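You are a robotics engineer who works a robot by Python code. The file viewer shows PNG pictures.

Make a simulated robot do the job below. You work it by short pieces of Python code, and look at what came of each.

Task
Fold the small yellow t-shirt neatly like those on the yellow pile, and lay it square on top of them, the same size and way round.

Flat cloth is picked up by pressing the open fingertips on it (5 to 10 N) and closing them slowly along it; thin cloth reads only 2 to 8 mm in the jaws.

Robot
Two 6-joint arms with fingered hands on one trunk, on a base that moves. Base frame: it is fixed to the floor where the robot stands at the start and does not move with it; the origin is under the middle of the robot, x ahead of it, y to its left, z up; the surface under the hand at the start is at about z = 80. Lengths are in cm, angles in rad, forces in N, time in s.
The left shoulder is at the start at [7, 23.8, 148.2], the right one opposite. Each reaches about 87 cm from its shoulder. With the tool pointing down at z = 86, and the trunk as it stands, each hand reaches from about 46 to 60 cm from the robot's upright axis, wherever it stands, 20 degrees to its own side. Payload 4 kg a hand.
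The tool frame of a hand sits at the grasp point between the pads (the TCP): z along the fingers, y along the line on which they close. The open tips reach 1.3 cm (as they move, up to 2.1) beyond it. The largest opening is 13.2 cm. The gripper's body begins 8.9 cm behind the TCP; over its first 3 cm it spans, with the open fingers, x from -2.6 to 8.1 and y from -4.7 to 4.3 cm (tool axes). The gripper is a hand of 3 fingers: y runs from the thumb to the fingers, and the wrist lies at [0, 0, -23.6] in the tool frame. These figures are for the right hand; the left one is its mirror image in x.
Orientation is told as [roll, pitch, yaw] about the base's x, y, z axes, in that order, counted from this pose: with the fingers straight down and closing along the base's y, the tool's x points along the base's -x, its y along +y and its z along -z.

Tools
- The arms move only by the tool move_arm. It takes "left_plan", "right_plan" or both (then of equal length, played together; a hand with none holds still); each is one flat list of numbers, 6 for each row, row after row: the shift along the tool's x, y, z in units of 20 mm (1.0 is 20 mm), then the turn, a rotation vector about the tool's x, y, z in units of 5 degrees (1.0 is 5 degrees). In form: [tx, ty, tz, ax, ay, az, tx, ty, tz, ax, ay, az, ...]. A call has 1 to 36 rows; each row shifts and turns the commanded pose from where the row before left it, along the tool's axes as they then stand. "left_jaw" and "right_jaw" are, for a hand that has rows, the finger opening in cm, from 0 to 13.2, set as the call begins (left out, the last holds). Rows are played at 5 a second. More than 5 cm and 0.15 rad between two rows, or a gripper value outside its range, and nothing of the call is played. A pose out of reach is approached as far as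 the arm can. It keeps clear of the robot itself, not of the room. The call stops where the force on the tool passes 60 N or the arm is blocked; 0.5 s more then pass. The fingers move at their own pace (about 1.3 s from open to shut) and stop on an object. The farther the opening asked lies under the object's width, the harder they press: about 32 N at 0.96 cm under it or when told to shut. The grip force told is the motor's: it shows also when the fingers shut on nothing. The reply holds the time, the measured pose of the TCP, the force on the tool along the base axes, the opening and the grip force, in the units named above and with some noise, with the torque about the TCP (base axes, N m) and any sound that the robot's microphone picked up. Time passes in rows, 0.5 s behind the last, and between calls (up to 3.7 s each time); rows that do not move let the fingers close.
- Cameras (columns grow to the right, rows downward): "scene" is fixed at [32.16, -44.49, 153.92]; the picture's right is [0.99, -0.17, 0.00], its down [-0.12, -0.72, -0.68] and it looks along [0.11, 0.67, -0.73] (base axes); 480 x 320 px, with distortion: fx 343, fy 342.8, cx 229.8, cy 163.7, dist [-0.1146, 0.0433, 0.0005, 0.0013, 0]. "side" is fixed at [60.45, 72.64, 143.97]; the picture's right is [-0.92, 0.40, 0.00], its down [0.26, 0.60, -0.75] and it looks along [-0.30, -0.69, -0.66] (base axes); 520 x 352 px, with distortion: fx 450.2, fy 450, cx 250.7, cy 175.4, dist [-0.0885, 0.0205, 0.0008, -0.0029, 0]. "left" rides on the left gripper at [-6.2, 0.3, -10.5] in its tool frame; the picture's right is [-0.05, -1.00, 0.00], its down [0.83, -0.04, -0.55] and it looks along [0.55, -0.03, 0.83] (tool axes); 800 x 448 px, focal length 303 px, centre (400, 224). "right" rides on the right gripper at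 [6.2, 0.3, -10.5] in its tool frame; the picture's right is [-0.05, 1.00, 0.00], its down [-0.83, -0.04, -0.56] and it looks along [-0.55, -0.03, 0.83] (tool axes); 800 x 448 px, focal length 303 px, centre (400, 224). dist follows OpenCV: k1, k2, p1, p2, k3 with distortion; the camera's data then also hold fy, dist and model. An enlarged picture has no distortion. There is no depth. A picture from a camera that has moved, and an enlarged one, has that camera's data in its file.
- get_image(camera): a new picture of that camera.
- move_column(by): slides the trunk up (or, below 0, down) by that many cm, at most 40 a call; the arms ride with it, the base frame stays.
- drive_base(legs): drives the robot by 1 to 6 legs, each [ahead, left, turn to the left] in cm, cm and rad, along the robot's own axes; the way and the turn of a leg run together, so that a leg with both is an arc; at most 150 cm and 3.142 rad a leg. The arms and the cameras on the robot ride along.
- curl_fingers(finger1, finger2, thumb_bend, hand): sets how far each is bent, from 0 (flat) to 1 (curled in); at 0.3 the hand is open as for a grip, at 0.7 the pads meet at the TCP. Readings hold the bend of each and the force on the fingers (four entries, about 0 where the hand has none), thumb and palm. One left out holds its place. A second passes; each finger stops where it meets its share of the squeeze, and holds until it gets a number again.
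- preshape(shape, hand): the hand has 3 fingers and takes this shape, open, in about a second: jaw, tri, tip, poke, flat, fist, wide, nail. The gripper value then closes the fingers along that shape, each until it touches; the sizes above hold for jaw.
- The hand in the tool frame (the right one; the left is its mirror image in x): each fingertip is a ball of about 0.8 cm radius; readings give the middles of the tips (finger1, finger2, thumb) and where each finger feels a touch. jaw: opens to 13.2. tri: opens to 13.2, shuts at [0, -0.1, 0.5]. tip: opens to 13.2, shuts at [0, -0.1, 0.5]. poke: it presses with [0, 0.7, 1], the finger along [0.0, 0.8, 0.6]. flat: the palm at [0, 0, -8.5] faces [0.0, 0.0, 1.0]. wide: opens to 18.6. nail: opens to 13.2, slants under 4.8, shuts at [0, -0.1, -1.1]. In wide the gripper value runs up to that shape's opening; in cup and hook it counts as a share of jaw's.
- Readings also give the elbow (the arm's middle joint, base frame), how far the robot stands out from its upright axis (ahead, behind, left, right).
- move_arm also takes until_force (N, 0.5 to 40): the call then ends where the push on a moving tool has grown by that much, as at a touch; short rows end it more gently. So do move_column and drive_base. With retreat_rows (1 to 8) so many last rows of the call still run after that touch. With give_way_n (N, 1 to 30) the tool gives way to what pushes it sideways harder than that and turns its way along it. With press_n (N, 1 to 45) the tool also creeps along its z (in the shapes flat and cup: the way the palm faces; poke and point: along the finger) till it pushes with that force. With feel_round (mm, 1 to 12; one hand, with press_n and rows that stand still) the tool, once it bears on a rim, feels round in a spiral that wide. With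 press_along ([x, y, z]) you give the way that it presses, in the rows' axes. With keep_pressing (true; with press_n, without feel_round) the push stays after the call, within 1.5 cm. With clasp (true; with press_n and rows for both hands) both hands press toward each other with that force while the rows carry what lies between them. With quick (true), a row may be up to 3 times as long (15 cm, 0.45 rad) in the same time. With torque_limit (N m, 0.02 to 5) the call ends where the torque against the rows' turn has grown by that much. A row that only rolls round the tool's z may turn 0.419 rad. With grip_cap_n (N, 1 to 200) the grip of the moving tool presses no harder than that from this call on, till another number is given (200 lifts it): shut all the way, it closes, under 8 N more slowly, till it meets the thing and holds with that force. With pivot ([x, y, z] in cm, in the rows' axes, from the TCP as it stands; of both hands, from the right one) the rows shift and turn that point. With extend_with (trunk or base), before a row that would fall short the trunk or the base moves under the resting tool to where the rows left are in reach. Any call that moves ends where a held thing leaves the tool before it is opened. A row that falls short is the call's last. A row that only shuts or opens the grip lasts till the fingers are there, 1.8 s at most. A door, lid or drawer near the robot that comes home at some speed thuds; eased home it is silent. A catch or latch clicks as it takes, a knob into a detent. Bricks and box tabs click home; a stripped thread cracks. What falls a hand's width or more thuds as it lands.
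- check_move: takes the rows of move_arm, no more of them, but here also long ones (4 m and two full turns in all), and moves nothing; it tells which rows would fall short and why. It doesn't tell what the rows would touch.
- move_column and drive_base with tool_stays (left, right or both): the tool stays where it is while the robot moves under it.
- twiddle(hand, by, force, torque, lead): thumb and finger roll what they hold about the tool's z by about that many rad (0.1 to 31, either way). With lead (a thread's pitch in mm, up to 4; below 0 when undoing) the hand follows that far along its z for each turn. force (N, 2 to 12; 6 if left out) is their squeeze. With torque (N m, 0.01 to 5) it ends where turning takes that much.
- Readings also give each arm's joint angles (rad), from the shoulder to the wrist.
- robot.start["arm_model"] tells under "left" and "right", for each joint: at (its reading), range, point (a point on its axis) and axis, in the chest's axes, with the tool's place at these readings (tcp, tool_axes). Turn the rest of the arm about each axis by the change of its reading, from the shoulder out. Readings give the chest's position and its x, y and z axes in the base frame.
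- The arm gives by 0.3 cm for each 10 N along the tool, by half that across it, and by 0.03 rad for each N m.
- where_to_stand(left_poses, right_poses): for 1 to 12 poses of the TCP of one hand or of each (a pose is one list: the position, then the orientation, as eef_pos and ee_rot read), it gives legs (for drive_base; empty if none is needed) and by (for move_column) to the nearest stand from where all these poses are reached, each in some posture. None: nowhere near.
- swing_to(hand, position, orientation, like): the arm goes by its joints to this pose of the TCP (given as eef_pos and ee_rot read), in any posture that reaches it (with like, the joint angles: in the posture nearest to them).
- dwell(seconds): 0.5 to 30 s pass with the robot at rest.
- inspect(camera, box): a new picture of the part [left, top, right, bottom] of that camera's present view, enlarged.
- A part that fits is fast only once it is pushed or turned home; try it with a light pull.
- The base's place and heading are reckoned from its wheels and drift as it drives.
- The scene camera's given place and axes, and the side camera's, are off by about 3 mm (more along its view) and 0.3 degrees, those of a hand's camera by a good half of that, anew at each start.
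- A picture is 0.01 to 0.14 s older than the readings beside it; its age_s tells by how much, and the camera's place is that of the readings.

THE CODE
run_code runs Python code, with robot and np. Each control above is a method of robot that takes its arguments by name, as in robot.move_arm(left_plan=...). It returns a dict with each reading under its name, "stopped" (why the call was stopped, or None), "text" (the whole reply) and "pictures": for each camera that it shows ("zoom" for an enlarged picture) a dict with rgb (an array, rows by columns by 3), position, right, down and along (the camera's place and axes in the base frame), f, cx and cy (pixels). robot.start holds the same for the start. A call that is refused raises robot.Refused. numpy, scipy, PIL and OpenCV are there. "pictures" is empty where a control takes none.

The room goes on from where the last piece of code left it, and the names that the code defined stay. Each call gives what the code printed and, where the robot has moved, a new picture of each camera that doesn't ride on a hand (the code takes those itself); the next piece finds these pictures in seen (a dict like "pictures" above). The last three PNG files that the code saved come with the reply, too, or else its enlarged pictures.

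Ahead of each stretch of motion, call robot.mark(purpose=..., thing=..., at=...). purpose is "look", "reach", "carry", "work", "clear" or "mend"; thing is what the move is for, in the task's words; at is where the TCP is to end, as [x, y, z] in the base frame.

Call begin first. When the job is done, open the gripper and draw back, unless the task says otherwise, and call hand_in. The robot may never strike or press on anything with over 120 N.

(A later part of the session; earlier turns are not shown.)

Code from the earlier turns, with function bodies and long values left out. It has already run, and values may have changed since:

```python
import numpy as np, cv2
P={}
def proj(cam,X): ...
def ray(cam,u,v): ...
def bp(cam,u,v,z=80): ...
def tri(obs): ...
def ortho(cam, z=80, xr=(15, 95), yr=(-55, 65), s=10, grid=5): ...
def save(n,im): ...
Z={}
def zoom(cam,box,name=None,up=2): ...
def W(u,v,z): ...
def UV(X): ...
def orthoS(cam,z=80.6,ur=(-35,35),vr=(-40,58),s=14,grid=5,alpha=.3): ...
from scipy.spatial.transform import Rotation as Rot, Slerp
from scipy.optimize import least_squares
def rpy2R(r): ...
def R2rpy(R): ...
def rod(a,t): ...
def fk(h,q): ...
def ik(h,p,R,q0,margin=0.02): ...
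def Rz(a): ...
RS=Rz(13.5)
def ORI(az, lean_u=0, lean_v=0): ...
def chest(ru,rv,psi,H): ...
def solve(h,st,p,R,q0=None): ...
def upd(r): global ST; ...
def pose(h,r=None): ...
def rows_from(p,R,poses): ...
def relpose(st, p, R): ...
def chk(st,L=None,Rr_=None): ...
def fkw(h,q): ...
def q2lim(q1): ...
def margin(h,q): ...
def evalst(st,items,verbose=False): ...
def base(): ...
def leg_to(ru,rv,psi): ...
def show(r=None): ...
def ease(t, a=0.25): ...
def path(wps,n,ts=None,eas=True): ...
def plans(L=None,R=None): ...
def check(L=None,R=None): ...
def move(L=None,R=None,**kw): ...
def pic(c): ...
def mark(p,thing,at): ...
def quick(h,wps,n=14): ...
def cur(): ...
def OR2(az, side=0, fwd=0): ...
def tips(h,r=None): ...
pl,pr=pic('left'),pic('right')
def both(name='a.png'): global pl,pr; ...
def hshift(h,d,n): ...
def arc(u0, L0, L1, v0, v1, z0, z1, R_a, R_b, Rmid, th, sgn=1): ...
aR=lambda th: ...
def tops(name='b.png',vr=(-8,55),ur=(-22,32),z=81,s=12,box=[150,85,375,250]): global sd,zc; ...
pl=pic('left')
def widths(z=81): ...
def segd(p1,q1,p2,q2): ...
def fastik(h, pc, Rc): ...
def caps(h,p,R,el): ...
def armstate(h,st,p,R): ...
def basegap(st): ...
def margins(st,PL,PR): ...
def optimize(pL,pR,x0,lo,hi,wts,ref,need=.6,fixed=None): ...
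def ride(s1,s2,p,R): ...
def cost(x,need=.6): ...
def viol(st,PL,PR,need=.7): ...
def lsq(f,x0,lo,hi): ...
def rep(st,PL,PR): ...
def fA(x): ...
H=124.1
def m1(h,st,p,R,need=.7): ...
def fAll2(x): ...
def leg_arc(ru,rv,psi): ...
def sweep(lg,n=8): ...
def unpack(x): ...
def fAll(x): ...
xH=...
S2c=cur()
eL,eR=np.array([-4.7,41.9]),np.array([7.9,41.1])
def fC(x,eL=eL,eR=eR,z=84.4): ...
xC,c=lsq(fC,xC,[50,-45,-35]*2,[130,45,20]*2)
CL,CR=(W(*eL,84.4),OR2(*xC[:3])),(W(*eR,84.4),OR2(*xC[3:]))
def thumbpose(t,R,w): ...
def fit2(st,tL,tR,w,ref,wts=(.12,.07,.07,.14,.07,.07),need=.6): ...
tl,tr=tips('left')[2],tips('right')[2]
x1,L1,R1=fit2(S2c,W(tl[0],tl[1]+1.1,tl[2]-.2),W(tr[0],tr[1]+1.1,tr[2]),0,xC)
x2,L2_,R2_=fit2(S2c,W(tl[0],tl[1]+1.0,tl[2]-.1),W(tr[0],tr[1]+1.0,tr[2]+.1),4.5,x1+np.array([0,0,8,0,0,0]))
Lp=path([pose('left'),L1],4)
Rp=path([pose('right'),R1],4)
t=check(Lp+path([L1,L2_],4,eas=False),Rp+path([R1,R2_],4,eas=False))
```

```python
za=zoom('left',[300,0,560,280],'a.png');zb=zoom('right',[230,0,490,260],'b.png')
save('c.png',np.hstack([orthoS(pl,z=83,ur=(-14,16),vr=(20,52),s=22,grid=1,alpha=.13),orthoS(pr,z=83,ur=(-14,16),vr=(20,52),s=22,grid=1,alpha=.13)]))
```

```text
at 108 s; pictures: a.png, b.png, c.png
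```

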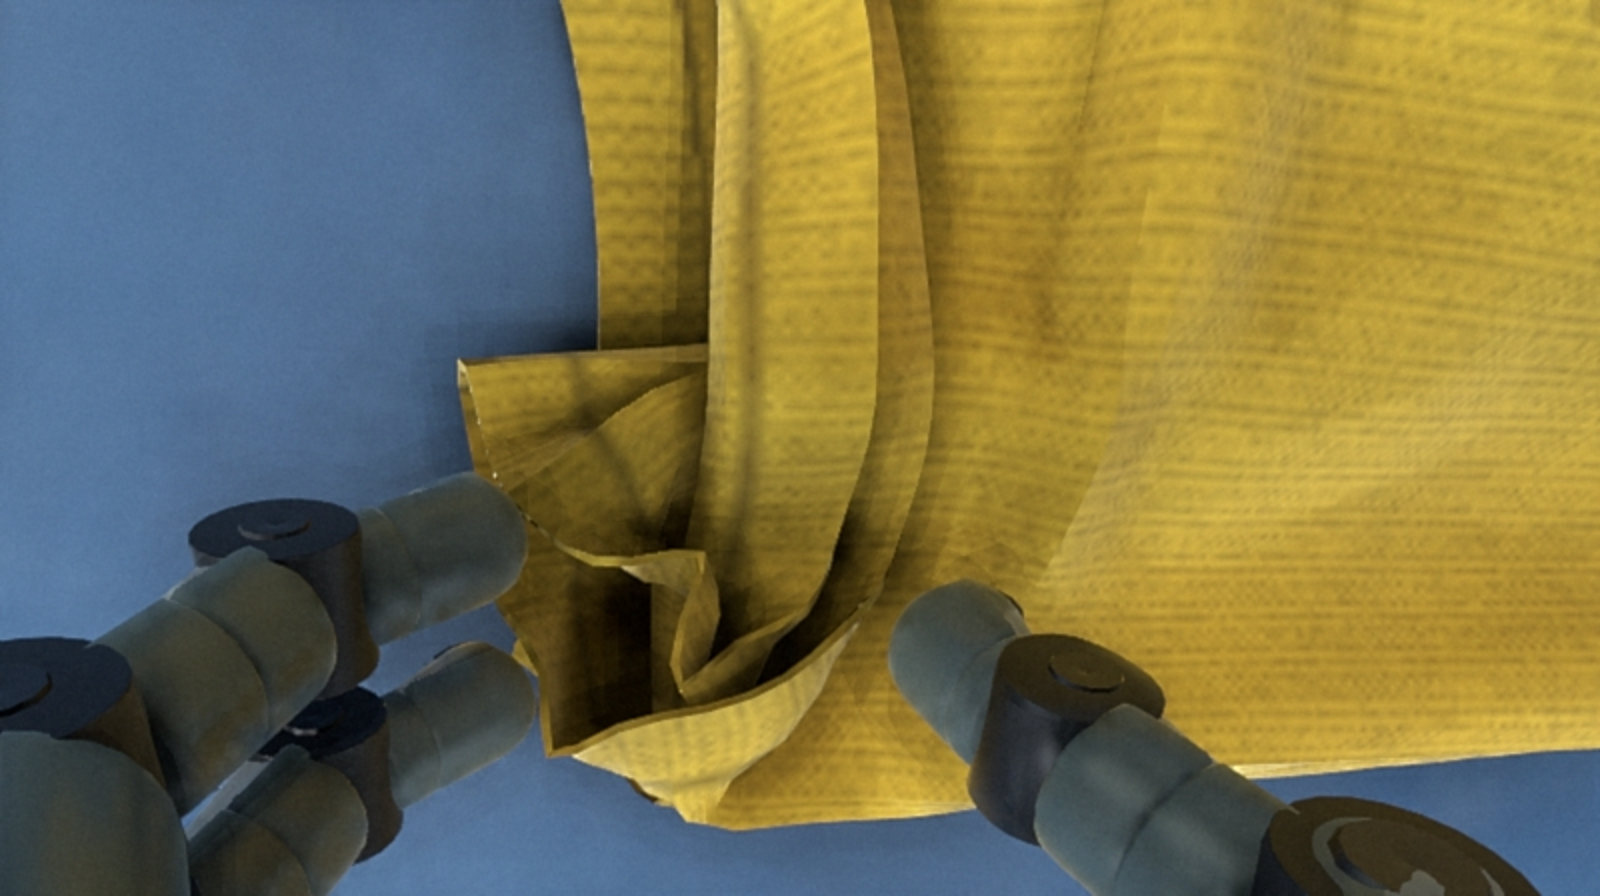

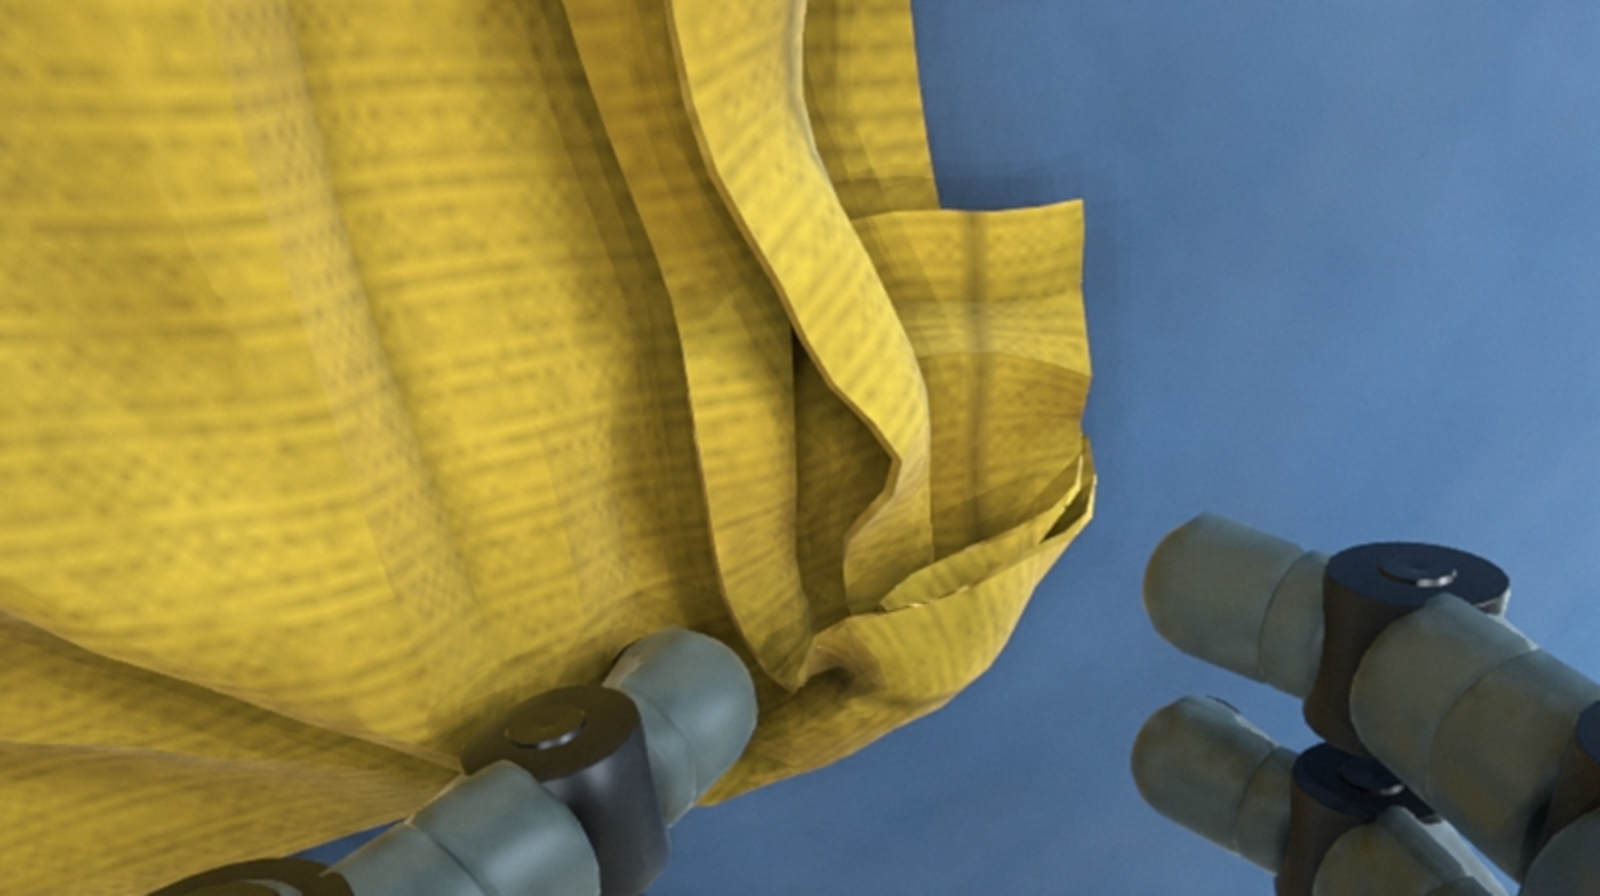

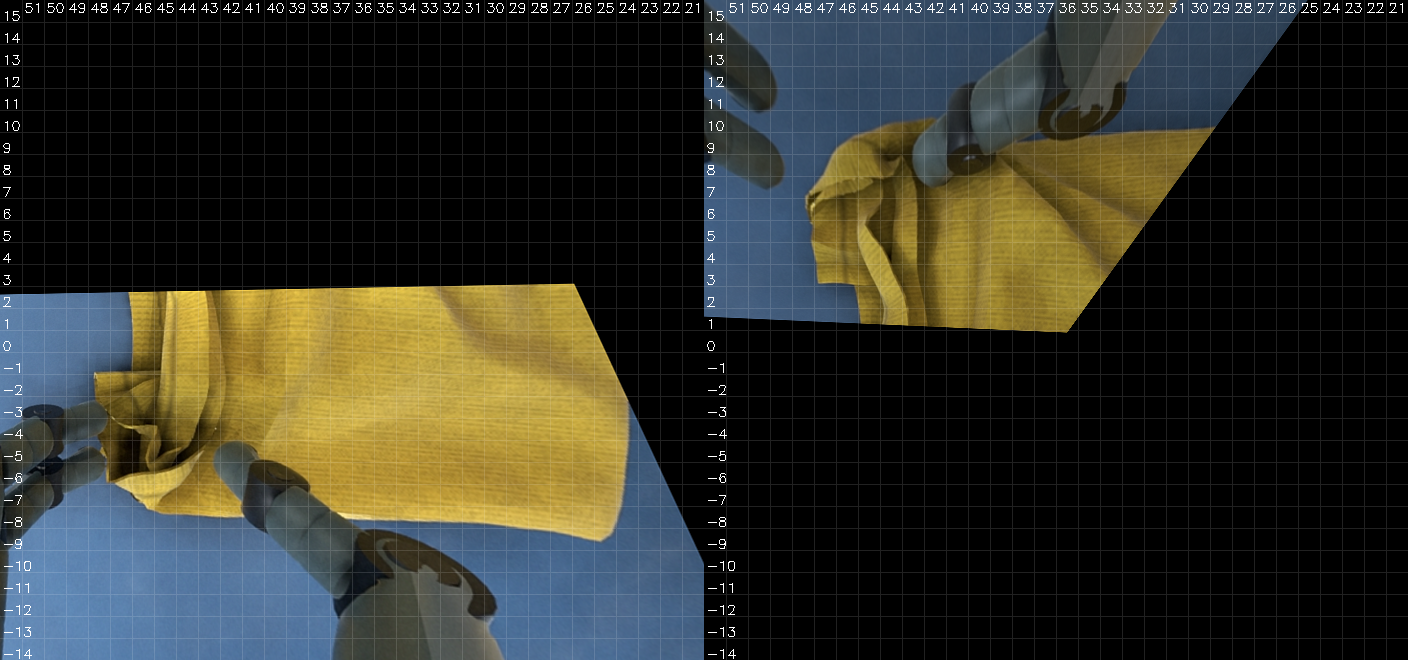

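```python
way=[((-4.0,42.6,83.6),(7.5,42.4,83.7)),((-3.3,45,83.3),(6.8,44.7,83.4)),((-3.2,47.6,83.2),(6.6,47.0,83.3)),((-3.4,48.0,85.8),(6.6,47.2,85.8))]
xs=x2.copy();Lw=[pose('left')];Rw=[pose('right')]
for a,b in way:
    ref=xs.copy();ref[2]=min(ref[2]+5,3)
    xs,l,r_=fit2(S2c,W(*a),W(*b),4.5,ref,wts=(.1,.06,.08,.1,.06,.08),need=.6);print(np.round(xs,1));rep(S2c,l,r_);Lw.append(l);Rw.append(r_)
ts=[0,.22,.5,.78,1]
Lp=path(Lw,14,ts);Rp=path(Rw,14,ts);print([round(float(min(margins(S2c,a,b).values())),1) for a,b in zip(Lp,Rp)])
t=check(Lp,Rp)
```

```text
[ 84.8 -20.6  -6.8  94.   -9.   22.9]
    [-52.3   2.8  35.9 124.1] {'rq4': 0.6, 'gap': 0.6} [(array([ 0.67, -0.21,  1.12,  0.14, -1.56,  1.  ]), array([-39.,  34., 101.])), (array([ 1.03, -0.29,  0.48,  0.02, -1.13, -0.77]), array([-16.,  11., 111.]))]
[ 84.7 -23.7  -3.8  95.   -9.7  28.2]
    [-52.3   2.8  35.9 124.1] {'rq2': 1.0, 'rq4': 0.6, 'gap': 0.6} [(array([ 0.67, -0.18,  1.11,  0.15, -1.48,  0.96]), array([-40.,  34., 101.])), (array([ 1.01, -0.29,  0.48,  0.08, -1.05, -0.8 ]), array([-16.,  11., 110.]))]
[ 84.7 -23.7   1.2  95.4 -11.7  34.1]
    [-52.3   2.8  35.9 124.1] {'rq2': 0.6, 'rq4': 0.6, 'gap': 0.6} [(array([ 0.68, -0.16,  1.09,  0.1 , -1.44,  0.93]), array([-40.,  35., 102.])), (array([ 0.99, -0.3 ,  0.48,  0.13, -0.93, -0.82]), array([-16.,  11., 110.]))]
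[ 84.7 -23.7   3.   95.6 -10.6  34.1]
    [-52.3   2.8  35.9 124.1] {'rq2': 0.6, 'gap': 0.9} [(array([ 0.69, -0.17,  1.17,  0.07, -1.5 ,  0.93]), array([-39.,  35., 102.])), (array([ 1.  , -0.31,  0.54,  0.14, -1.02, -0.81]), array([-16.,  11., 110.]))]
[0.6, 0.5, 0.5, 0.6, 0.5, 0.5, 0.6, 0.5, 0.3, 0.5, 0.6, 0.6, 0.6, 0.6]
left_plan 14 max step 1.07 0.034
right_plan 14 max step 0.99 0.034
every row is in reach
at 108 s; pictures: scene, side
```

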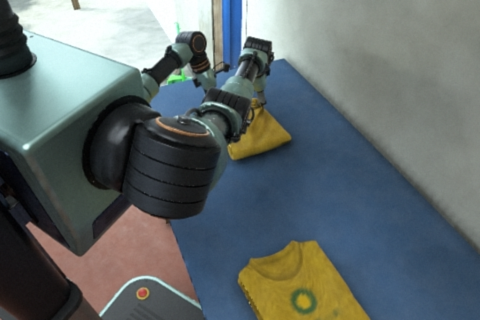

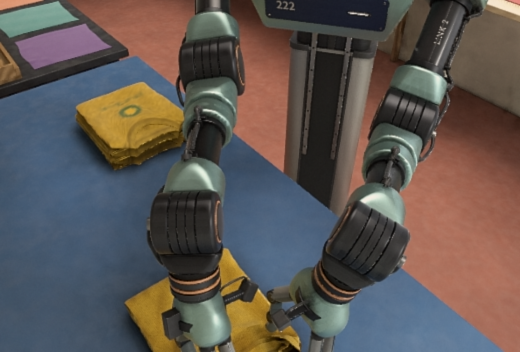

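```python
mark('work','smooth the hem of the small yellow t-shirt',Lp[-1][0])
r=move(Lp,Rp);print(tips('left'),tips('right'))
both();z=zoom('side',[100,220,330,352],'b.png')
save('c.png',np.hstack([orthoS(pl,z=82.5,ur=(-14,16),vr=(20,52),s=22,grid=1,alpha=.13),orthoS(pr,z=82.5,ur=(-14,16),vr=(20,52),s=22,grid=1,alpha=.13)]))
```

```text
t 110.9 stopped None
  left [-3.28 51.08 86.3 ] F [0.5, 1.0, 1.5] w 4.54 gf 0.1 ff [0.0, 0.1, 0.0, 0.0, 0.0, 0.0] q [0.672, -0.178, 0.0, 1.203, 0.065, -1.511, 0.937]
  right [ 6.26 49.53 87.79] F [-0.1, 0.0, 0.3] w 4.58 gf 0.0 ff [0.0, 0.0, 0.0, 0.1, 0.0, 0.1] q [0.956, -0.309, 0.0, 0.632, 0.127, -1.059, -0.812]
  base [-52.27   2.84] 35.89 chest z 124.13
[[-1.73 53.92 86.45]
 [-3.91 54.21 85.57]
 [-3.4  47.91 85.88]] [[ 4.87 52.23 88.89]
 [ 7.26 52.3  89.29]
 [ 6.64 47.08 85.71]]
at 111 s; pictures: scene, side, a.png, b.png, c.png
```

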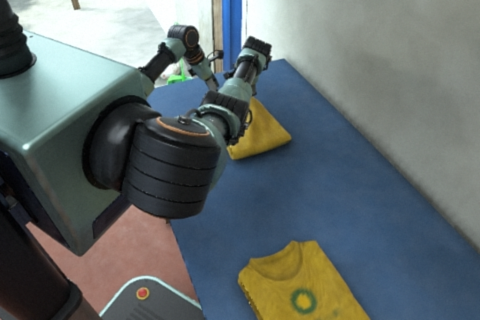

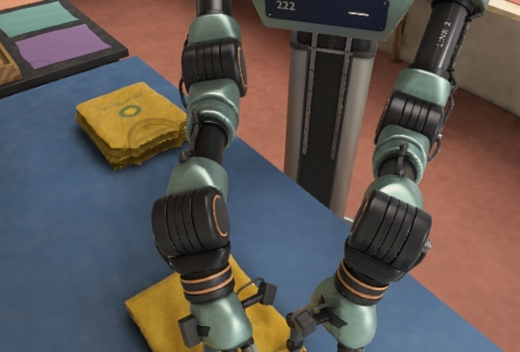

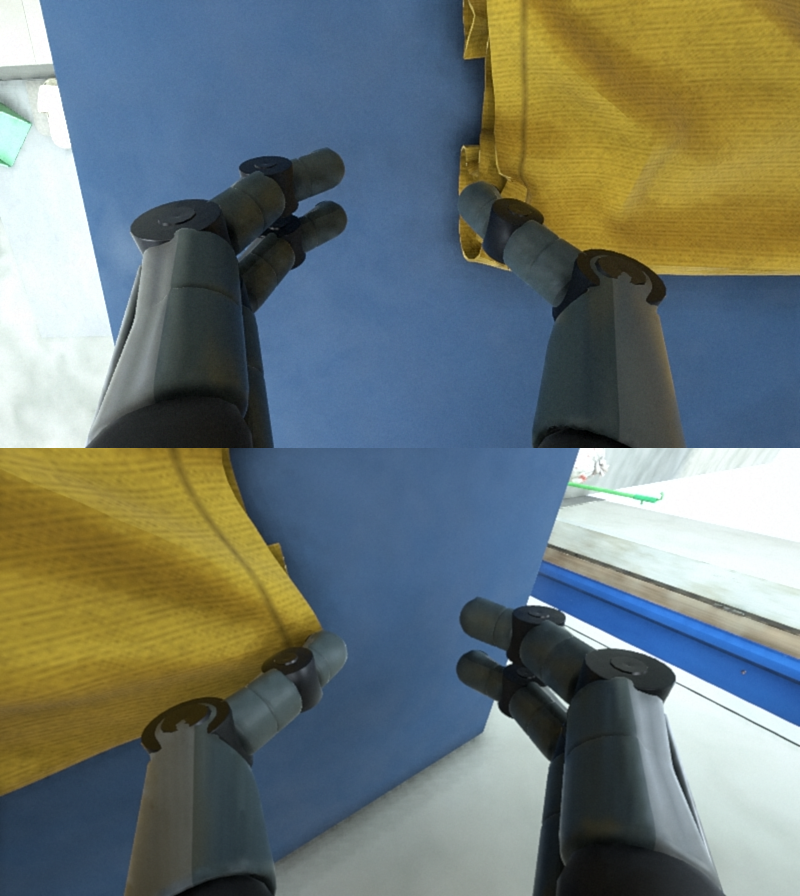

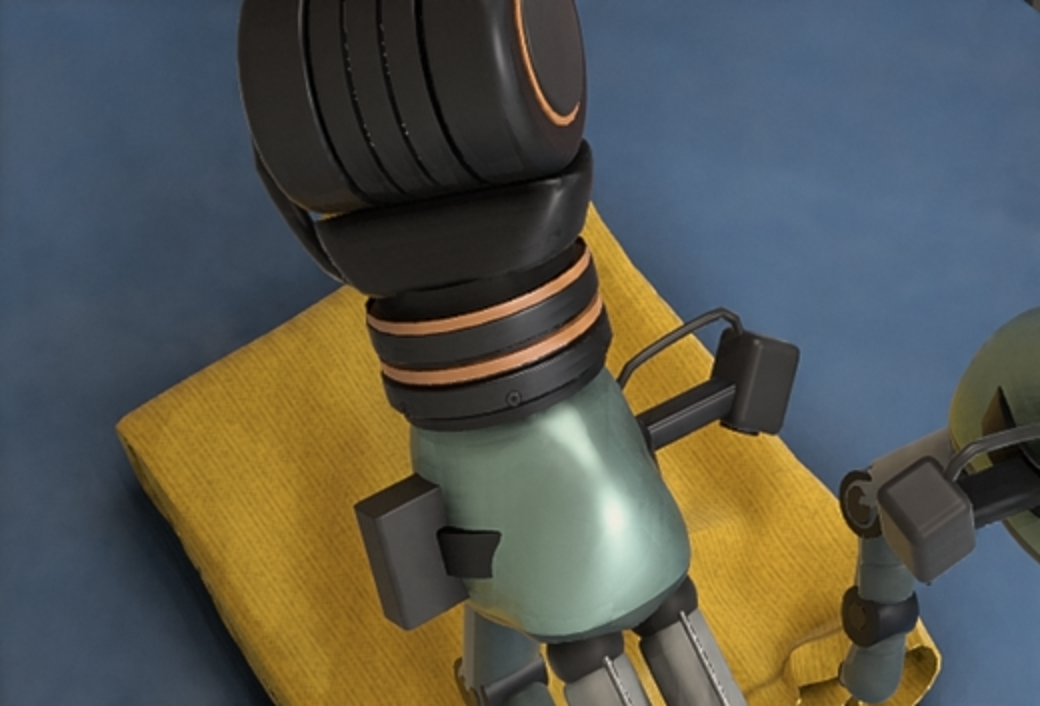

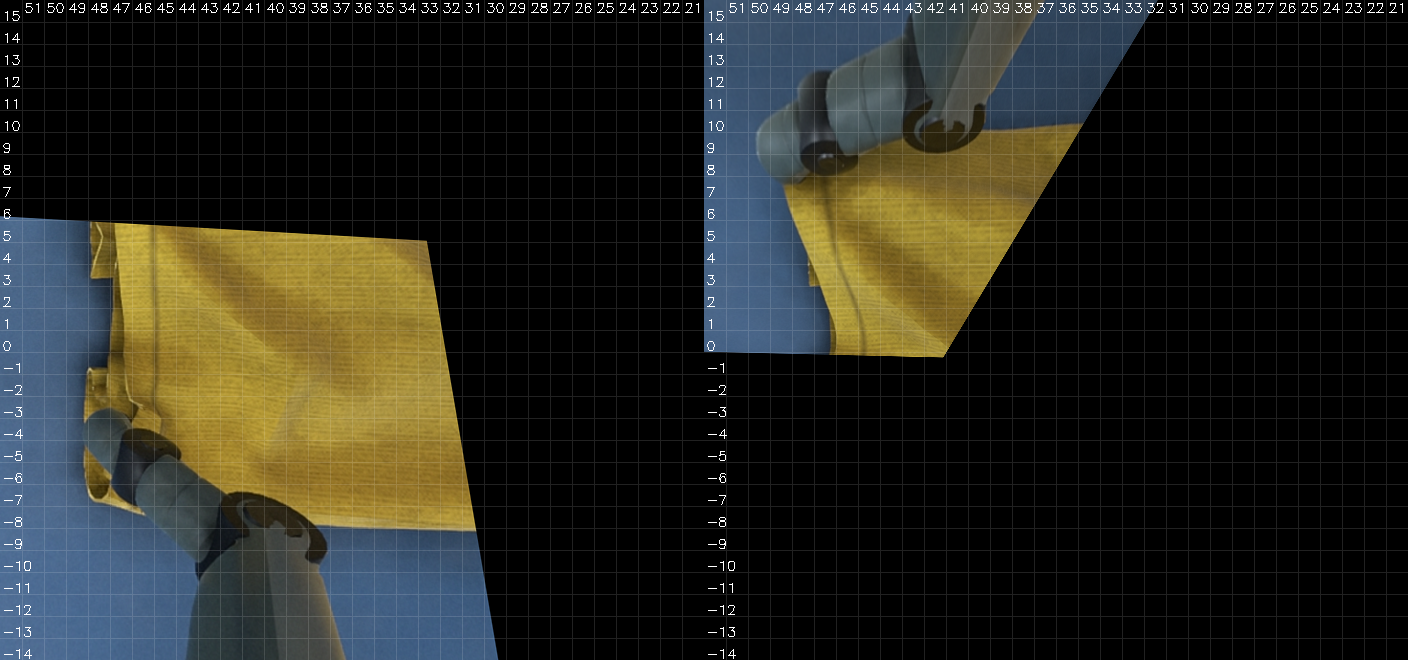

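```python
def pair(cu,cv,z,ang,oL,oR,sp=13.0):
    d=sp/2*np.array([np.cos(np.radians(ang)),np.sin(np.radians(ang))])
    return (W(cu-d[0],cv-d[1],z),OR2(oL[0]+ang,*oL[1:])),(W(cu+d[0],cv+d[1],z),OR2(oR[0]+ang,*oR[1:]))
def fE(x):
    st=tuple(x[:4])
    return np.r_[np.concatenate([viol(st,*pair(1.1,v,z,-1,x[4:7],x[7:10]),need=.6) for v,z in ((25.8,82.1),(23.0,82.1))]),.12*(x[4]-90),.15*x[5],.5*(x[6]-9),.12*(x[7]-90),.15*x[8],.5*(x[9]-9),.08*(x[3]-124.1)]
for seed in ([-48,-15,42,124,75,-15,8,75,5,8],[-48,-15,42,124,105,-15,8,105,5,8]):
    xE,c=lsq(fE,seed,[-62,-40,10,110,60,-40,0,60,-40,0],[-40,20,60,149,120,40,16,120,40,16]);print('E',np.round(xE,1),round(c,1));rep(tuple(xE[:4]),*pair(1.1,25.8,82.1,-1,xE[4:7],xE[7:10]))
def fH(x):
    st=tuple(x[:4])
    return np.r_[viol(st,*pair(-13.3,-27.5,88.5,181.5,x[4:7],x[7:10]),need=.6),.1*(x[4]-90),.1*x[5],.08*(x[6]+30),.1*(x[7]-90),.1*x[8],.08*(x[9]+30)]
for H_ in (124,132,140,146):
    xZ,c=lsq(fH,[-48,18,-53,H_,90,-10,-10,90,10,-20],[-66,-10,-70,H_-.1,50,-45,-50,50,-45,-50],[-40,45,-10,H_+.1,130,45,30,130,45,30]);print('H',np.round(xZ,1),round(c,1));rep(tuple(xZ[:4]),*pair(-13.3,-27.5,88.5,181.5,xZ[4:7],xZ[7:10]))
```

```text
E [-44.7 -18.2  41.  120.5  60.  -39.1   7.   87.6   2.9  12.9] 53.0
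    [-44.7 -18.2  41.  120.5] {'lel': 1.1, 'rq2': 0.9, 'rq4': 0.5, 'col': 0.6} [(array([ 0.37, -0.08,  1.56,  0.53, -1.58,  0.39]), array([-43.,  12.,  92.])), (array([ 1.07, -0.3 ,  0.47,  0.02, -1.39, -0.55]), array([ -9.,  -6., 108.]))]
E [-45.7 -25.9  47.1 113.2  64.1 -26.7   5.5 107.  -14.   12.4] 41.1
    [-45.7 -25.9  47.1 113.2] {'rq2': 0.6, 'rq4': 0.6, 'gap': 0.6, 'leg': 0.6, 'col': 0.8} [(array([ 0.76, -0.19,  1.24,  0.26, -1.73,  0.45]), array([-38.,   9.,  93.])), (array([ 1.18, -0.31,  0.48, -0.15, -1.35, -0.73]), array([-11.,  -9., 104.]))]
H [-49.7  17.2 -57.8 124.   86.   -2.4 -14.7  84.5   3.  -40.6] 2.8
    [-49.7  17.2 -57.8 124. ] {'lq6': 0.6, 'rq4': 0.6, 'rq6': 0.7, 'gap': 0.6} [(array([ 1.03, -0.24,  0.65, -0.19, -1.94, -0.43]), array([-17.,  -4., 111.])), (array([ 1.03, -0.25,  0.48,  0.47, -1.93,  0.97]), array([-44., -21., 111.]))]
H [-47.7  16.  -54.2 132.   85.5  -2.8 -12.5  84.2   2.7 -37.9] 3.1
    [-47.7  16.  -54.2 132. ] {'lq2': 0.6, 'lq4': 0.6, 'gap': 0.6} [(array([ 0.98, -0.3 ,  0.48, -0.21, -1.7 , -0.41]), array([-16.,  -3., 117.])), (array([ 0.78, -0.19,  0.72,  0.41, -1.91,  0.93]), array([-44., -20., 112.]))]
H [-46.9  13.4 -54.9 140.   85.6  -2.5 -11.6  84.3   3.  -37. ] 3.2
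    [-46.9  13.4 -54.9 140. ] {'lq2': 0.6, 'lq4': 0.6, 'rq4': 0.7, 'gap': 0.6, 'col': 1.0} [(array([ 0.84, -0.27,  0.48, -0.23, -1.54, -0.41]), array([-16.,  -4., 122.])), (array([ 0.77, -0.2 ,  0.49,  0.37, -1.67,  0.83]), array([-43., -22., 119.]))]
H [-48.6   5.1 -50.7 145.9  86.4  -3.5 -16.   84.2   3.5 -41.8] 2.9
    [-48.6   5.1 -50.7 145.9] {'lq2': 0.6, 'lq4': 0.6, 'rq2': 0.6, 'rq4': 0.6, 'gap': 0.6} [(array([ 0.72, -0.25,  0.48, -0.27, -1.5 , -0.46]), array([-18.,  -8., 125.])), (array([ 0.62, -0.22,  0.48,  0.43, -1.54,  0.84]), array([-44., -27., 122.]))]
at 111 s; pictures: none, as the robot has not moved
```

```python
ve=22.2
def fE2(x):
    Sa=(*x[0:3],H);Sb=(*x[3:6],H)
    D=(W(1.1,ve+4.5,83),OR2(x[6],x[7]-3,4));G1=(W(-5.4,ve+1.8,81.9),OR2(*x[6:9]));G1c=(W(-5.2,ve+3.3,81.9),OR2(*x[6:9]))
    L2=(W(-5.2,ve+3.5,83.6),OR2(*x[9:12]));G2=(W(7.6,ve+1.4,81.9),OR2(*x[12:15]));G2c=(W(7.6,ve+3.0,81.9),OR2(*x[12:15]))
    return np.r_[m1('left',Sa,*D),m1('left',Sa,*G1),m1('left',Sa,*L2),viol(Sb,L2,G2),viol(Sb,L2,G2c),.14*(x[6]-85),.25*x[7],.5*(x[8]-8),.07*(x[9]-85),.08*x[10],.05*(x[11]-8),.14*(x[12]-90),.25*x[13],.5*(x[14]-8),.1*(x[:3]-x[3:6])]
xE,c=lsq(fE2,[-52,-8,16,-50,-5,35,78,-4,8,65,-16,-34,89,0,8],[-64,-40,0]*2+[60,-30,0,40,-60,-50,60,-30,0],[-40,20,60]*2+[110,30,14,120,30,30,120,30,14]);print(np.round(xE,1),c)
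def fH2(x,H3,vs):
    st=(*x[:3],H3)
    return np.r_[viol(st,*pair(-13.3,-28.2,88.5,181.5,x[3:6],x[6:9])),viol(st,*pair(-13.5,vs,95,181.5,x[9:12],x[12:15])),.1*(x[3]-90),.1*x[4],.08*(x[5]+30),.1*(x[6]-90),.1*x[7],.08*(x[8]+30),.06*(x[9]-90),.05*x[10],.03*(x[11]+10),.06*(x[12]-90),.05*x[13],.03*(x[14]+10)]
for H3 in (128,134,139):
  for vs in (-20.5,-17):
    xZ,c=lsq(lambda x:fH2(x,H3,vs),[-48,18,-55,86,-3,-12,84,3,-38,86,-3,-5,84,10,-38],[-66,-10,-70]+[50,-55,-55]*4,[-40,45,-10]+[130,55,40]*4);print(H3,vs,np.round(xZ,1),round(c,1))
```

```text
[-52.9 -17.8  27.5 -49.   -9.3  34.   85.1   0.1   7.8  86.2  -6.4 -22.2
  91.7   0.3   8.5] 3.9920243115639815
128 -20.5 [-50.9  19.9 -54.7  87.8  -0.5  -3.1  87.1   6.  -31.4  89.6  -3.4  17.2
  81.7  25.9 -47.4] 9.0
128 -17 [-48.2  20.1 -54.1  88.7  -2.8  -3.4  88.1   2.7 -32.9  89.2  -8.   24.3
  82.7  29.5 -53.7] 10.1
134 -20.5 [-49.7  19.9 -56.5  86.8   1.1  -1.9  84.9   8.5 -28.1  90.1  -3.9   3.5
  87.1  19.7 -45.4] 8.5
134 -17 [-52.7  18.1 -53.9  87.6   1.2  -0.7  85.8   8.6 -27.9  90.   -0.5   7.3
  89.9   4.8 -53.5] 8.5
139 -20.5 [-49.1  16.8 -54.8  87.6   0.4  -2.4  85.3   7.4 -29.5  89.9  -6.1  -9.4
  93.6   5.8 -45.7] 7.1
139 -17 [-47.   19.4 -56.7  87.    0.7  -0.   85.4   7.9 -26.7  91.1 -10.7   1.6
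  95.3   5.5 -50.1] 8.8
at 111 s; pictures: none, as the robot has not moved
```

```python
show()
```

```text
t 110.9 stopped None
  left [-3.28 51.08 86.3 ] F [0.5, 1.0, 1.5] w 4.54 gf 0.1 ff [0.0, 0.1, 0.0, 0.0, 0.0, 0.0] q [0.672, -0.178, 0.0, 1.203, 0.065, -1.511, 0.937]
  right [ 6.26 49.53 87.79] F [-0.1, 0.0, 0.3] w 4.58 gf 0.0 ff [0.0, 0.0, 0.0, 0.1, 0.0, 0.1] q [0.956, -0.309, 0.0, 0.632, 0.127, -1.059, -0.812]
  base [-52.27   2.84] 35.89 chest z 124.13
at 111 s; pictures: none, as the robot has not moved
```

```python
both()
tops()
sc=pic('scene');sd2=pic('side')
save('c.png',np.hstack([cv2.resize(sc['rgb'],(792,528),interpolation=cv2.INTER_CUBIC),cv2.resize(sd2['rgb'],(780,528),interpolation=cv2.INTER_CUBIC)]))
print(xE,ve)
```

```text
[-52.94614803 -17.82971201  27.50763833 -48.96625973  -9.2734122
  34.04090728  85.09105028   0.13706555   7.83928085  86.17033512
  -6.37242508 -22.18272893  91.68464845   0.3397866    8.45495232] 22.2
at 111 s; pictures: a.png, b.png, c.png
```

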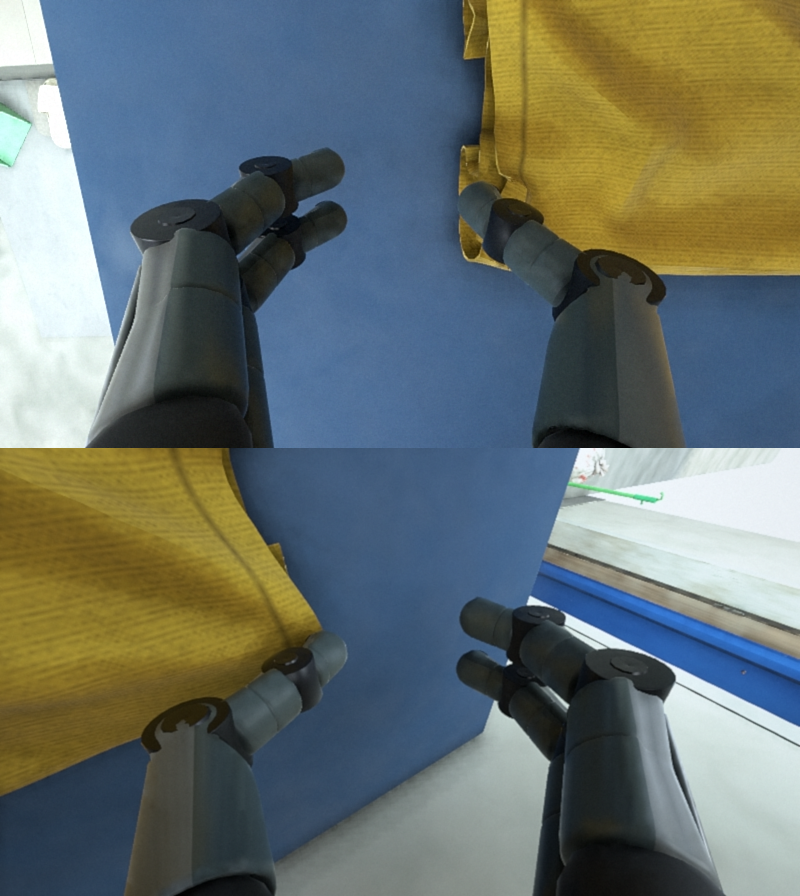

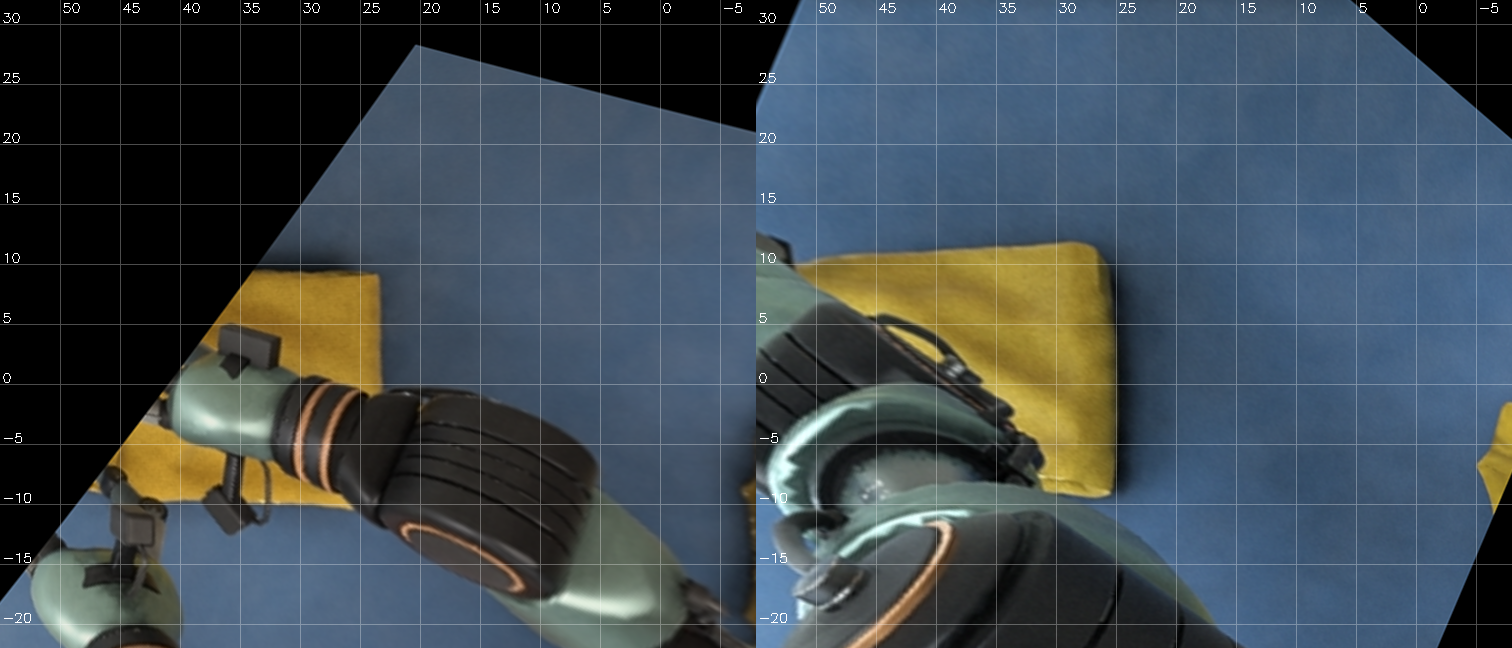

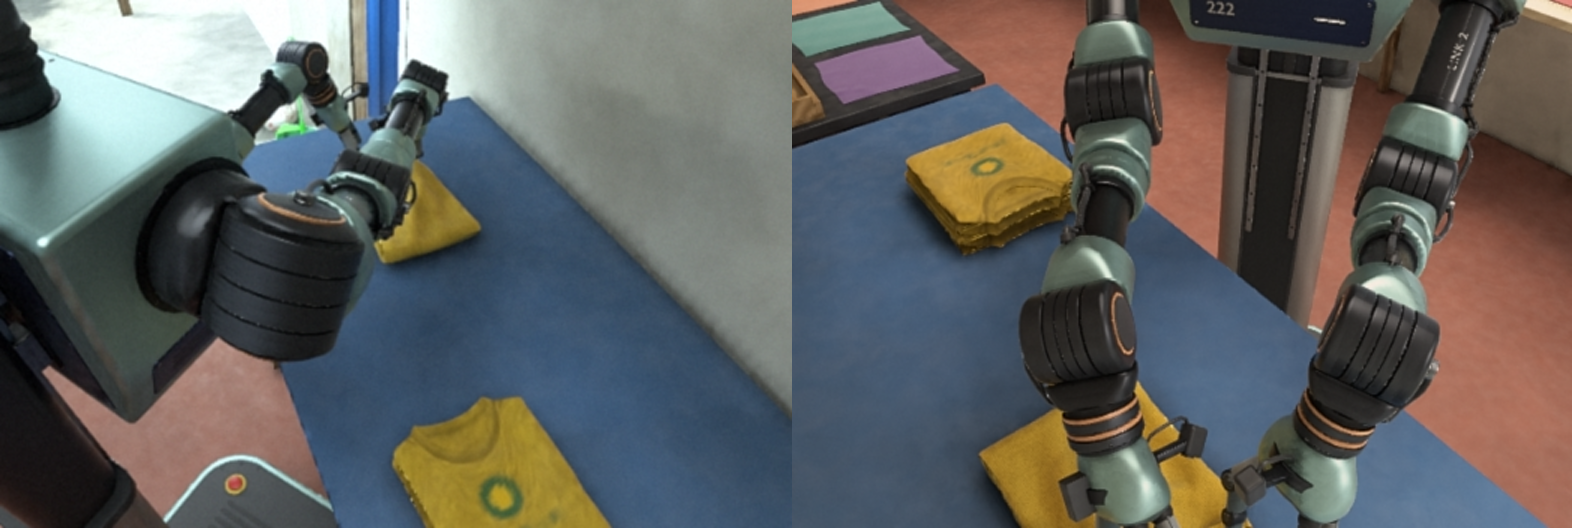

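```python
print(type(P),P.keys() if hasattr(P,'keys') else len(P))
print(type(Z), Z.keys() if hasattr(Z,'keys') else len(Z))
a=orthoS(P['scene'],z=80.6,ur=(-35,35),vr=(-40,58),s=9);b=orthoS(P['side'],z=80.6,ur=(-35,35),vr=(-40,58),s=9)
save('a.png',np.hstack([a,b]))
z1=zoom('side',[65,70,205,180]);z2=zoom('scene',[220,225,390,320])
save('b.png',cv2.resize(z1['rgb'],None,fx=2,fy=2,interpolation=cv2.INTER_CUBIC))
save('c.png',np.hstack([orthoS(z1,z=86,ur=(-28,2),vr=(-36,-2),s=22),orthoS(z2,z=86,ur=(-28,2),vr=(-36,-2),s=22)]))
```

```text
<class 'dict'> dict_keys(['scene', 'side', 'left', 'right'])
<class 'dict'> dict_keys(['side', 'right', 'scene'])
at 111 s; pictures: a.png, b.png, c.png
```

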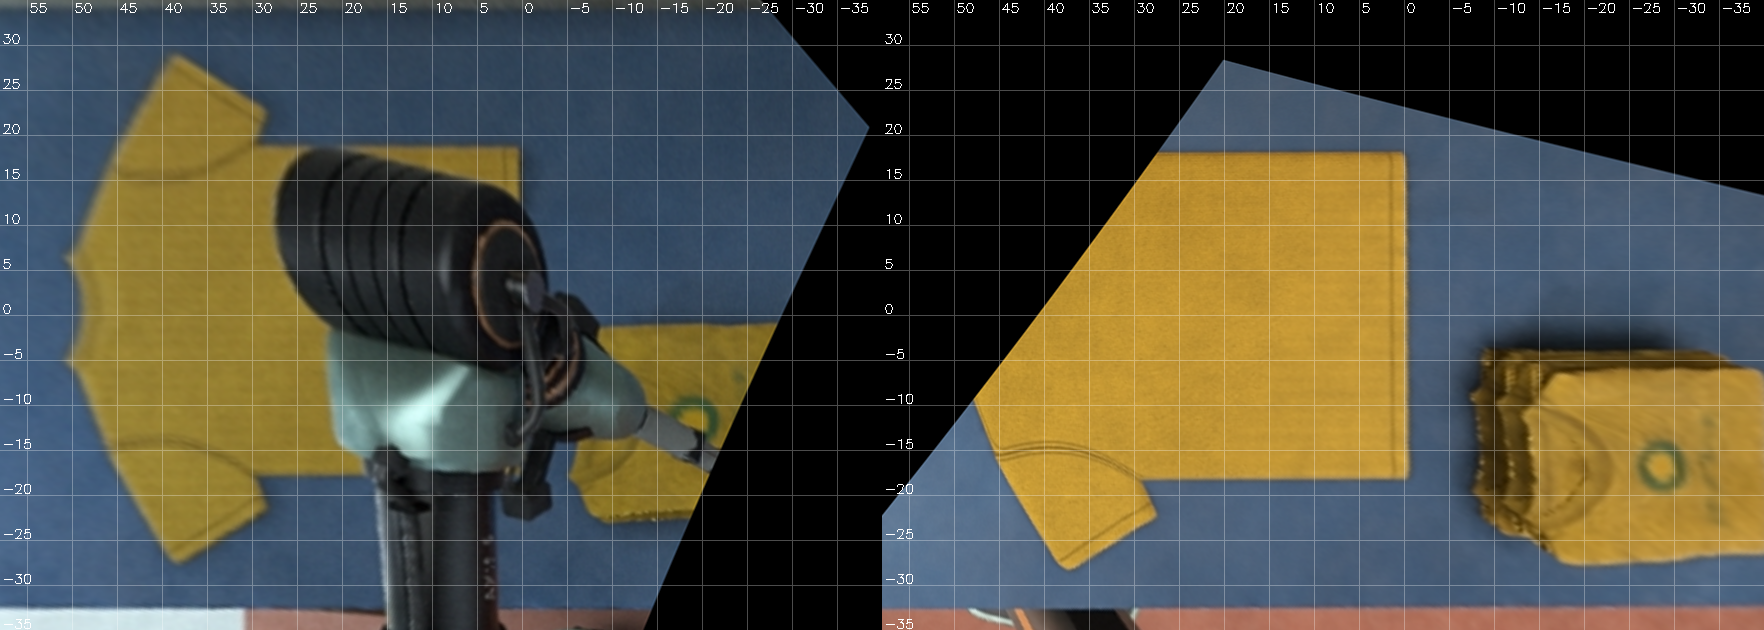

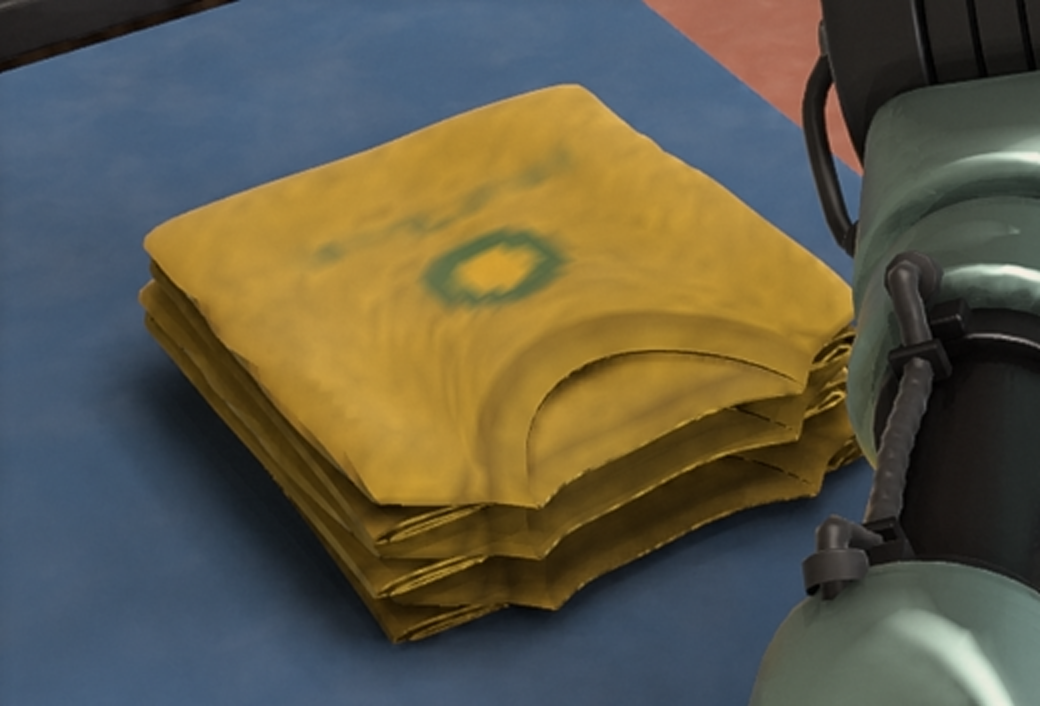

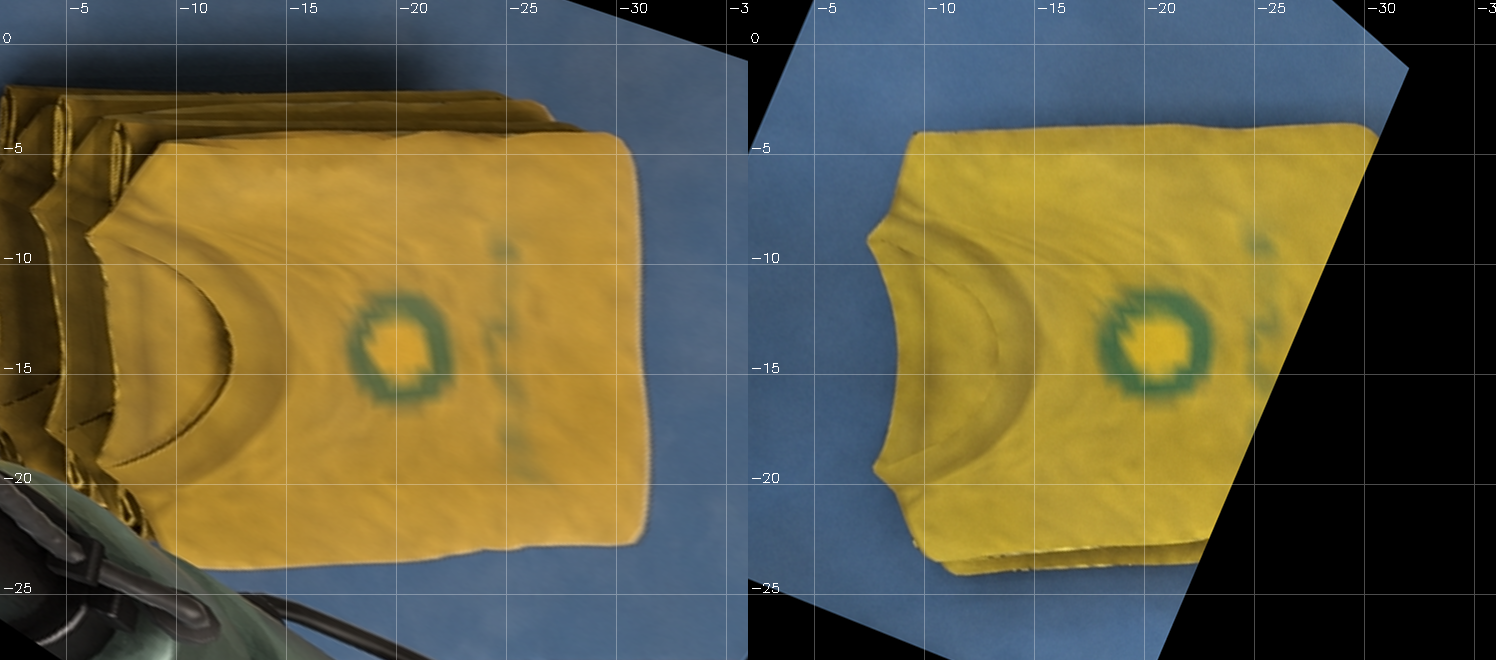

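```python
s0=cur();print(s0)
Sa=(*xE[:3],H);Sb=(*xE[3:6],H)
for h in ('left','right'):
    print(h,np.round(UV(ride(s0,Sa,*pose(h))[0]),1),np.round(UV(ride(s0,Sb,*pose(h))[0]),1))
PRg=(W(7.6,ve+1.6,87.5),OR2(92,0,8))
print('right prepose at Sa',np.round(UV(ride(Sb,Sa,*PRg)[0]),1),'at cur',np.round(UV(ride(Sb,s0,*PRg)[0]),1))
PLg=(W(-5.4,ve+1.6,82),OR2(85,0,8))
print('left pinch at cur',np.round(UV(ride(Sa,s0,*PLg)[0]),1))
rep(Sa,PLg,ride(Sb,Sa,*PRg))
rep(Sa,(W(1.1,31.5,83.5),OR2(88,0,10)),ride(Sb,Sa,*PRg))
rep(Sa,(W(1.1,28.5,83.5),OR2(88,0,10)),ride(Sb,Sa,*PRg))
print(tips('left'),tips('right'))
def ori_of(R):
    # inverse of OR2
    f=lambda x:Rot.from_matrix(OR2(*x).T@R).as_rotvec()
    y=RS.T@R[:,1];x0=[np.degrees(np.arctan2(y[1],y[0])),0,0]
    return np.round(least_squares(f,x0).x,1)
for h in ('left','right'):
    print(h,ori_of(pose(h)[1]),ori_of(ride(s0,Sa,*pose(h))[1]))
```

```text
(np.float64(-52.27105143607612), np.float64(2.840929736386502), np.float64(35.888961940276964), 124.13)
left [ 2.6 22.7 86.3] [ 1.6 37.4 86.3]
right [11.8 19.8 87.8] [11.  35.5 87.8]
right prepose at Sa [ 7.   8.6 87.5] at cur [ 3.2 37.7 87.5]
left pinch at cur [-11.3  51.   82. ]
    [-52.9 -17.8  27.5 124.1] {'lq2': 0.4, 'rq2': -0.0} [(array([ 0.67, -0.24,  1.11, -0.32, -1.72,  1.09]), array([-35.,  10., 102.])), (array([ 0.92, -0.3 ,  0.82, -0.09, -1.66, -0.79]), array([-17., -15., 108.]))]
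    [-52.9 -17.8  27.5 124.1] {'lq4': -3.0, 'rq2': -0.0} [(array([ 1.19, -0.13,  0.22, -0.22, -1.35,  1.22]), array([-29.,  17., 115.])), (array([ 0.92, -0.3 ,  0.82, -0.09, -1.66, -0.79]), array([-17., -15., 108.]))]
    [-52.9 -17.8  27.5 124.1] {'lq4': -2.1, 'rq2': -0.0} [(array([ 1.18, -0.18,  0.22, -0.24, -1.35,  1.26]), array([-28.,  15., 115.])), (array([ 0.92, -0.3 ,  0.82, -0.09, -1.66, -0.79]), array([-17., -15., 108.]))]
[[-1.73 53.92 86.45]
 [-3.91 54.21 85.57]
 [-3.4  47.91 85.88]] [[ 4.87 52.23 88.89]
 [ 7.26 52.3  89.29]
 [ 6.64 47.08 85.71]]
left [ 84.9 -23.8   2.8] [ 76.5 -23.8   2.8]
right [ 95.6 -10.7  34. ] [ 87.2 -10.7  34. ]
at 111 s; pictures: none, as the robot has not moved
```

```python
S0=(-52.2,-11.6,30.0,H)
PL0=(W(1.3,32.0,87.6),OR2(87,-9,13))
PLc=ride(S0,s0,*PL0);PRc=ride(Sb,s0,*PRg)
print(np.round(UV(PLc[0]),1),ori_of(PLc[1]),np.round(UV(PRc[0]),1),ori_of(PRc[1]))
rep(s0,PLc,PRc)
rep(S0,(W(1.3,32,83.3),OR2(87,-9,13)),ride(Sb,S0,*PRg))
rep(S0,(W(1.3,29,83.3),OR2(87,-9,13)),ride(Sb,S0,*PRg))
pL,RL=pose('left');pR,RR=pose('right')
L=path([(pL,RL),PLc],7);R=path([(pR,RR),(0.6*pR+0.4*PRc[0]+[0,0,.7],Slerp([0,1],Rot.from_matrix([RR,PRc[1]]))(.4).as_matrix()),PRc],7)
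t=check(L,R)
for a,b in zip(L,R): print({k:round(float(v),1) for k,v in margins(s0,a,b).items() if v<1.2})
```

```text
[-3.5 51.7 87.6] [92.9 -9.  13. ] [ 3.2 37.7 87.5] [93.8  0.   8. ]
    [-52.3   2.8  35.9 124.1] {'lq2': -0.3, 'rq2': -0.0, 'gap': -0.5} [(array([ 0.83, -0.29,  0.97, -0.35, -1.58,  1.13]), array([-35.,  33., 106.])), (array([ 0.92, -0.3 ,  0.82, -0.09, -1.66, -0.79]), array([-17.,  11., 108.]))]
    [-52.2 -11.6  30.  124.1] {'lq2': 0.0, 'rq2': -0.0, 'gap': 0.3} [(array([ 0.81, -0.28,  0.87, -0.34, -1.46,  1.16]), array([-33.,  17., 105.])), (array([ 0.92, -0.3 ,  0.82, -0.09, -1.66, -0.79]), array([-17.,  -7., 108.]))]
    [-52.2 -11.6  30.  124.1] {'lq2': -2.7, 'rq2': -0.0, 'gap': -1.9} [(array([ 0.76, -0.34,  0.93, -0.4 , -1.49,  1.18]), array([-33.,  15., 104.])), (array([ 0.92, -0.3 ,  0.82, -0.09, -1.66, -0.79]), array([-17.,  -7., 108.]))]
left_plan 7 max step 0.27 0.065
right_plan 7 max step 2.22 0.088
every row is in reach
{'rq2': 0.3, 'gap': 1.1}
{'rq2': 0.1}
{'rq2': -0.1}
{'lq2': 0.9, 'rq2': -0.1}
{'lq2': 0.3, 'rq2': -0.1, 'gap': 1.0}
{'lq2': -0.2, 'rq2': -0.1, 'gap': -0.0}
{'lq2': -0.3, 'rq2': -0.0, 'gap': -0.5}
at 111 s; pictures: scene, side
```

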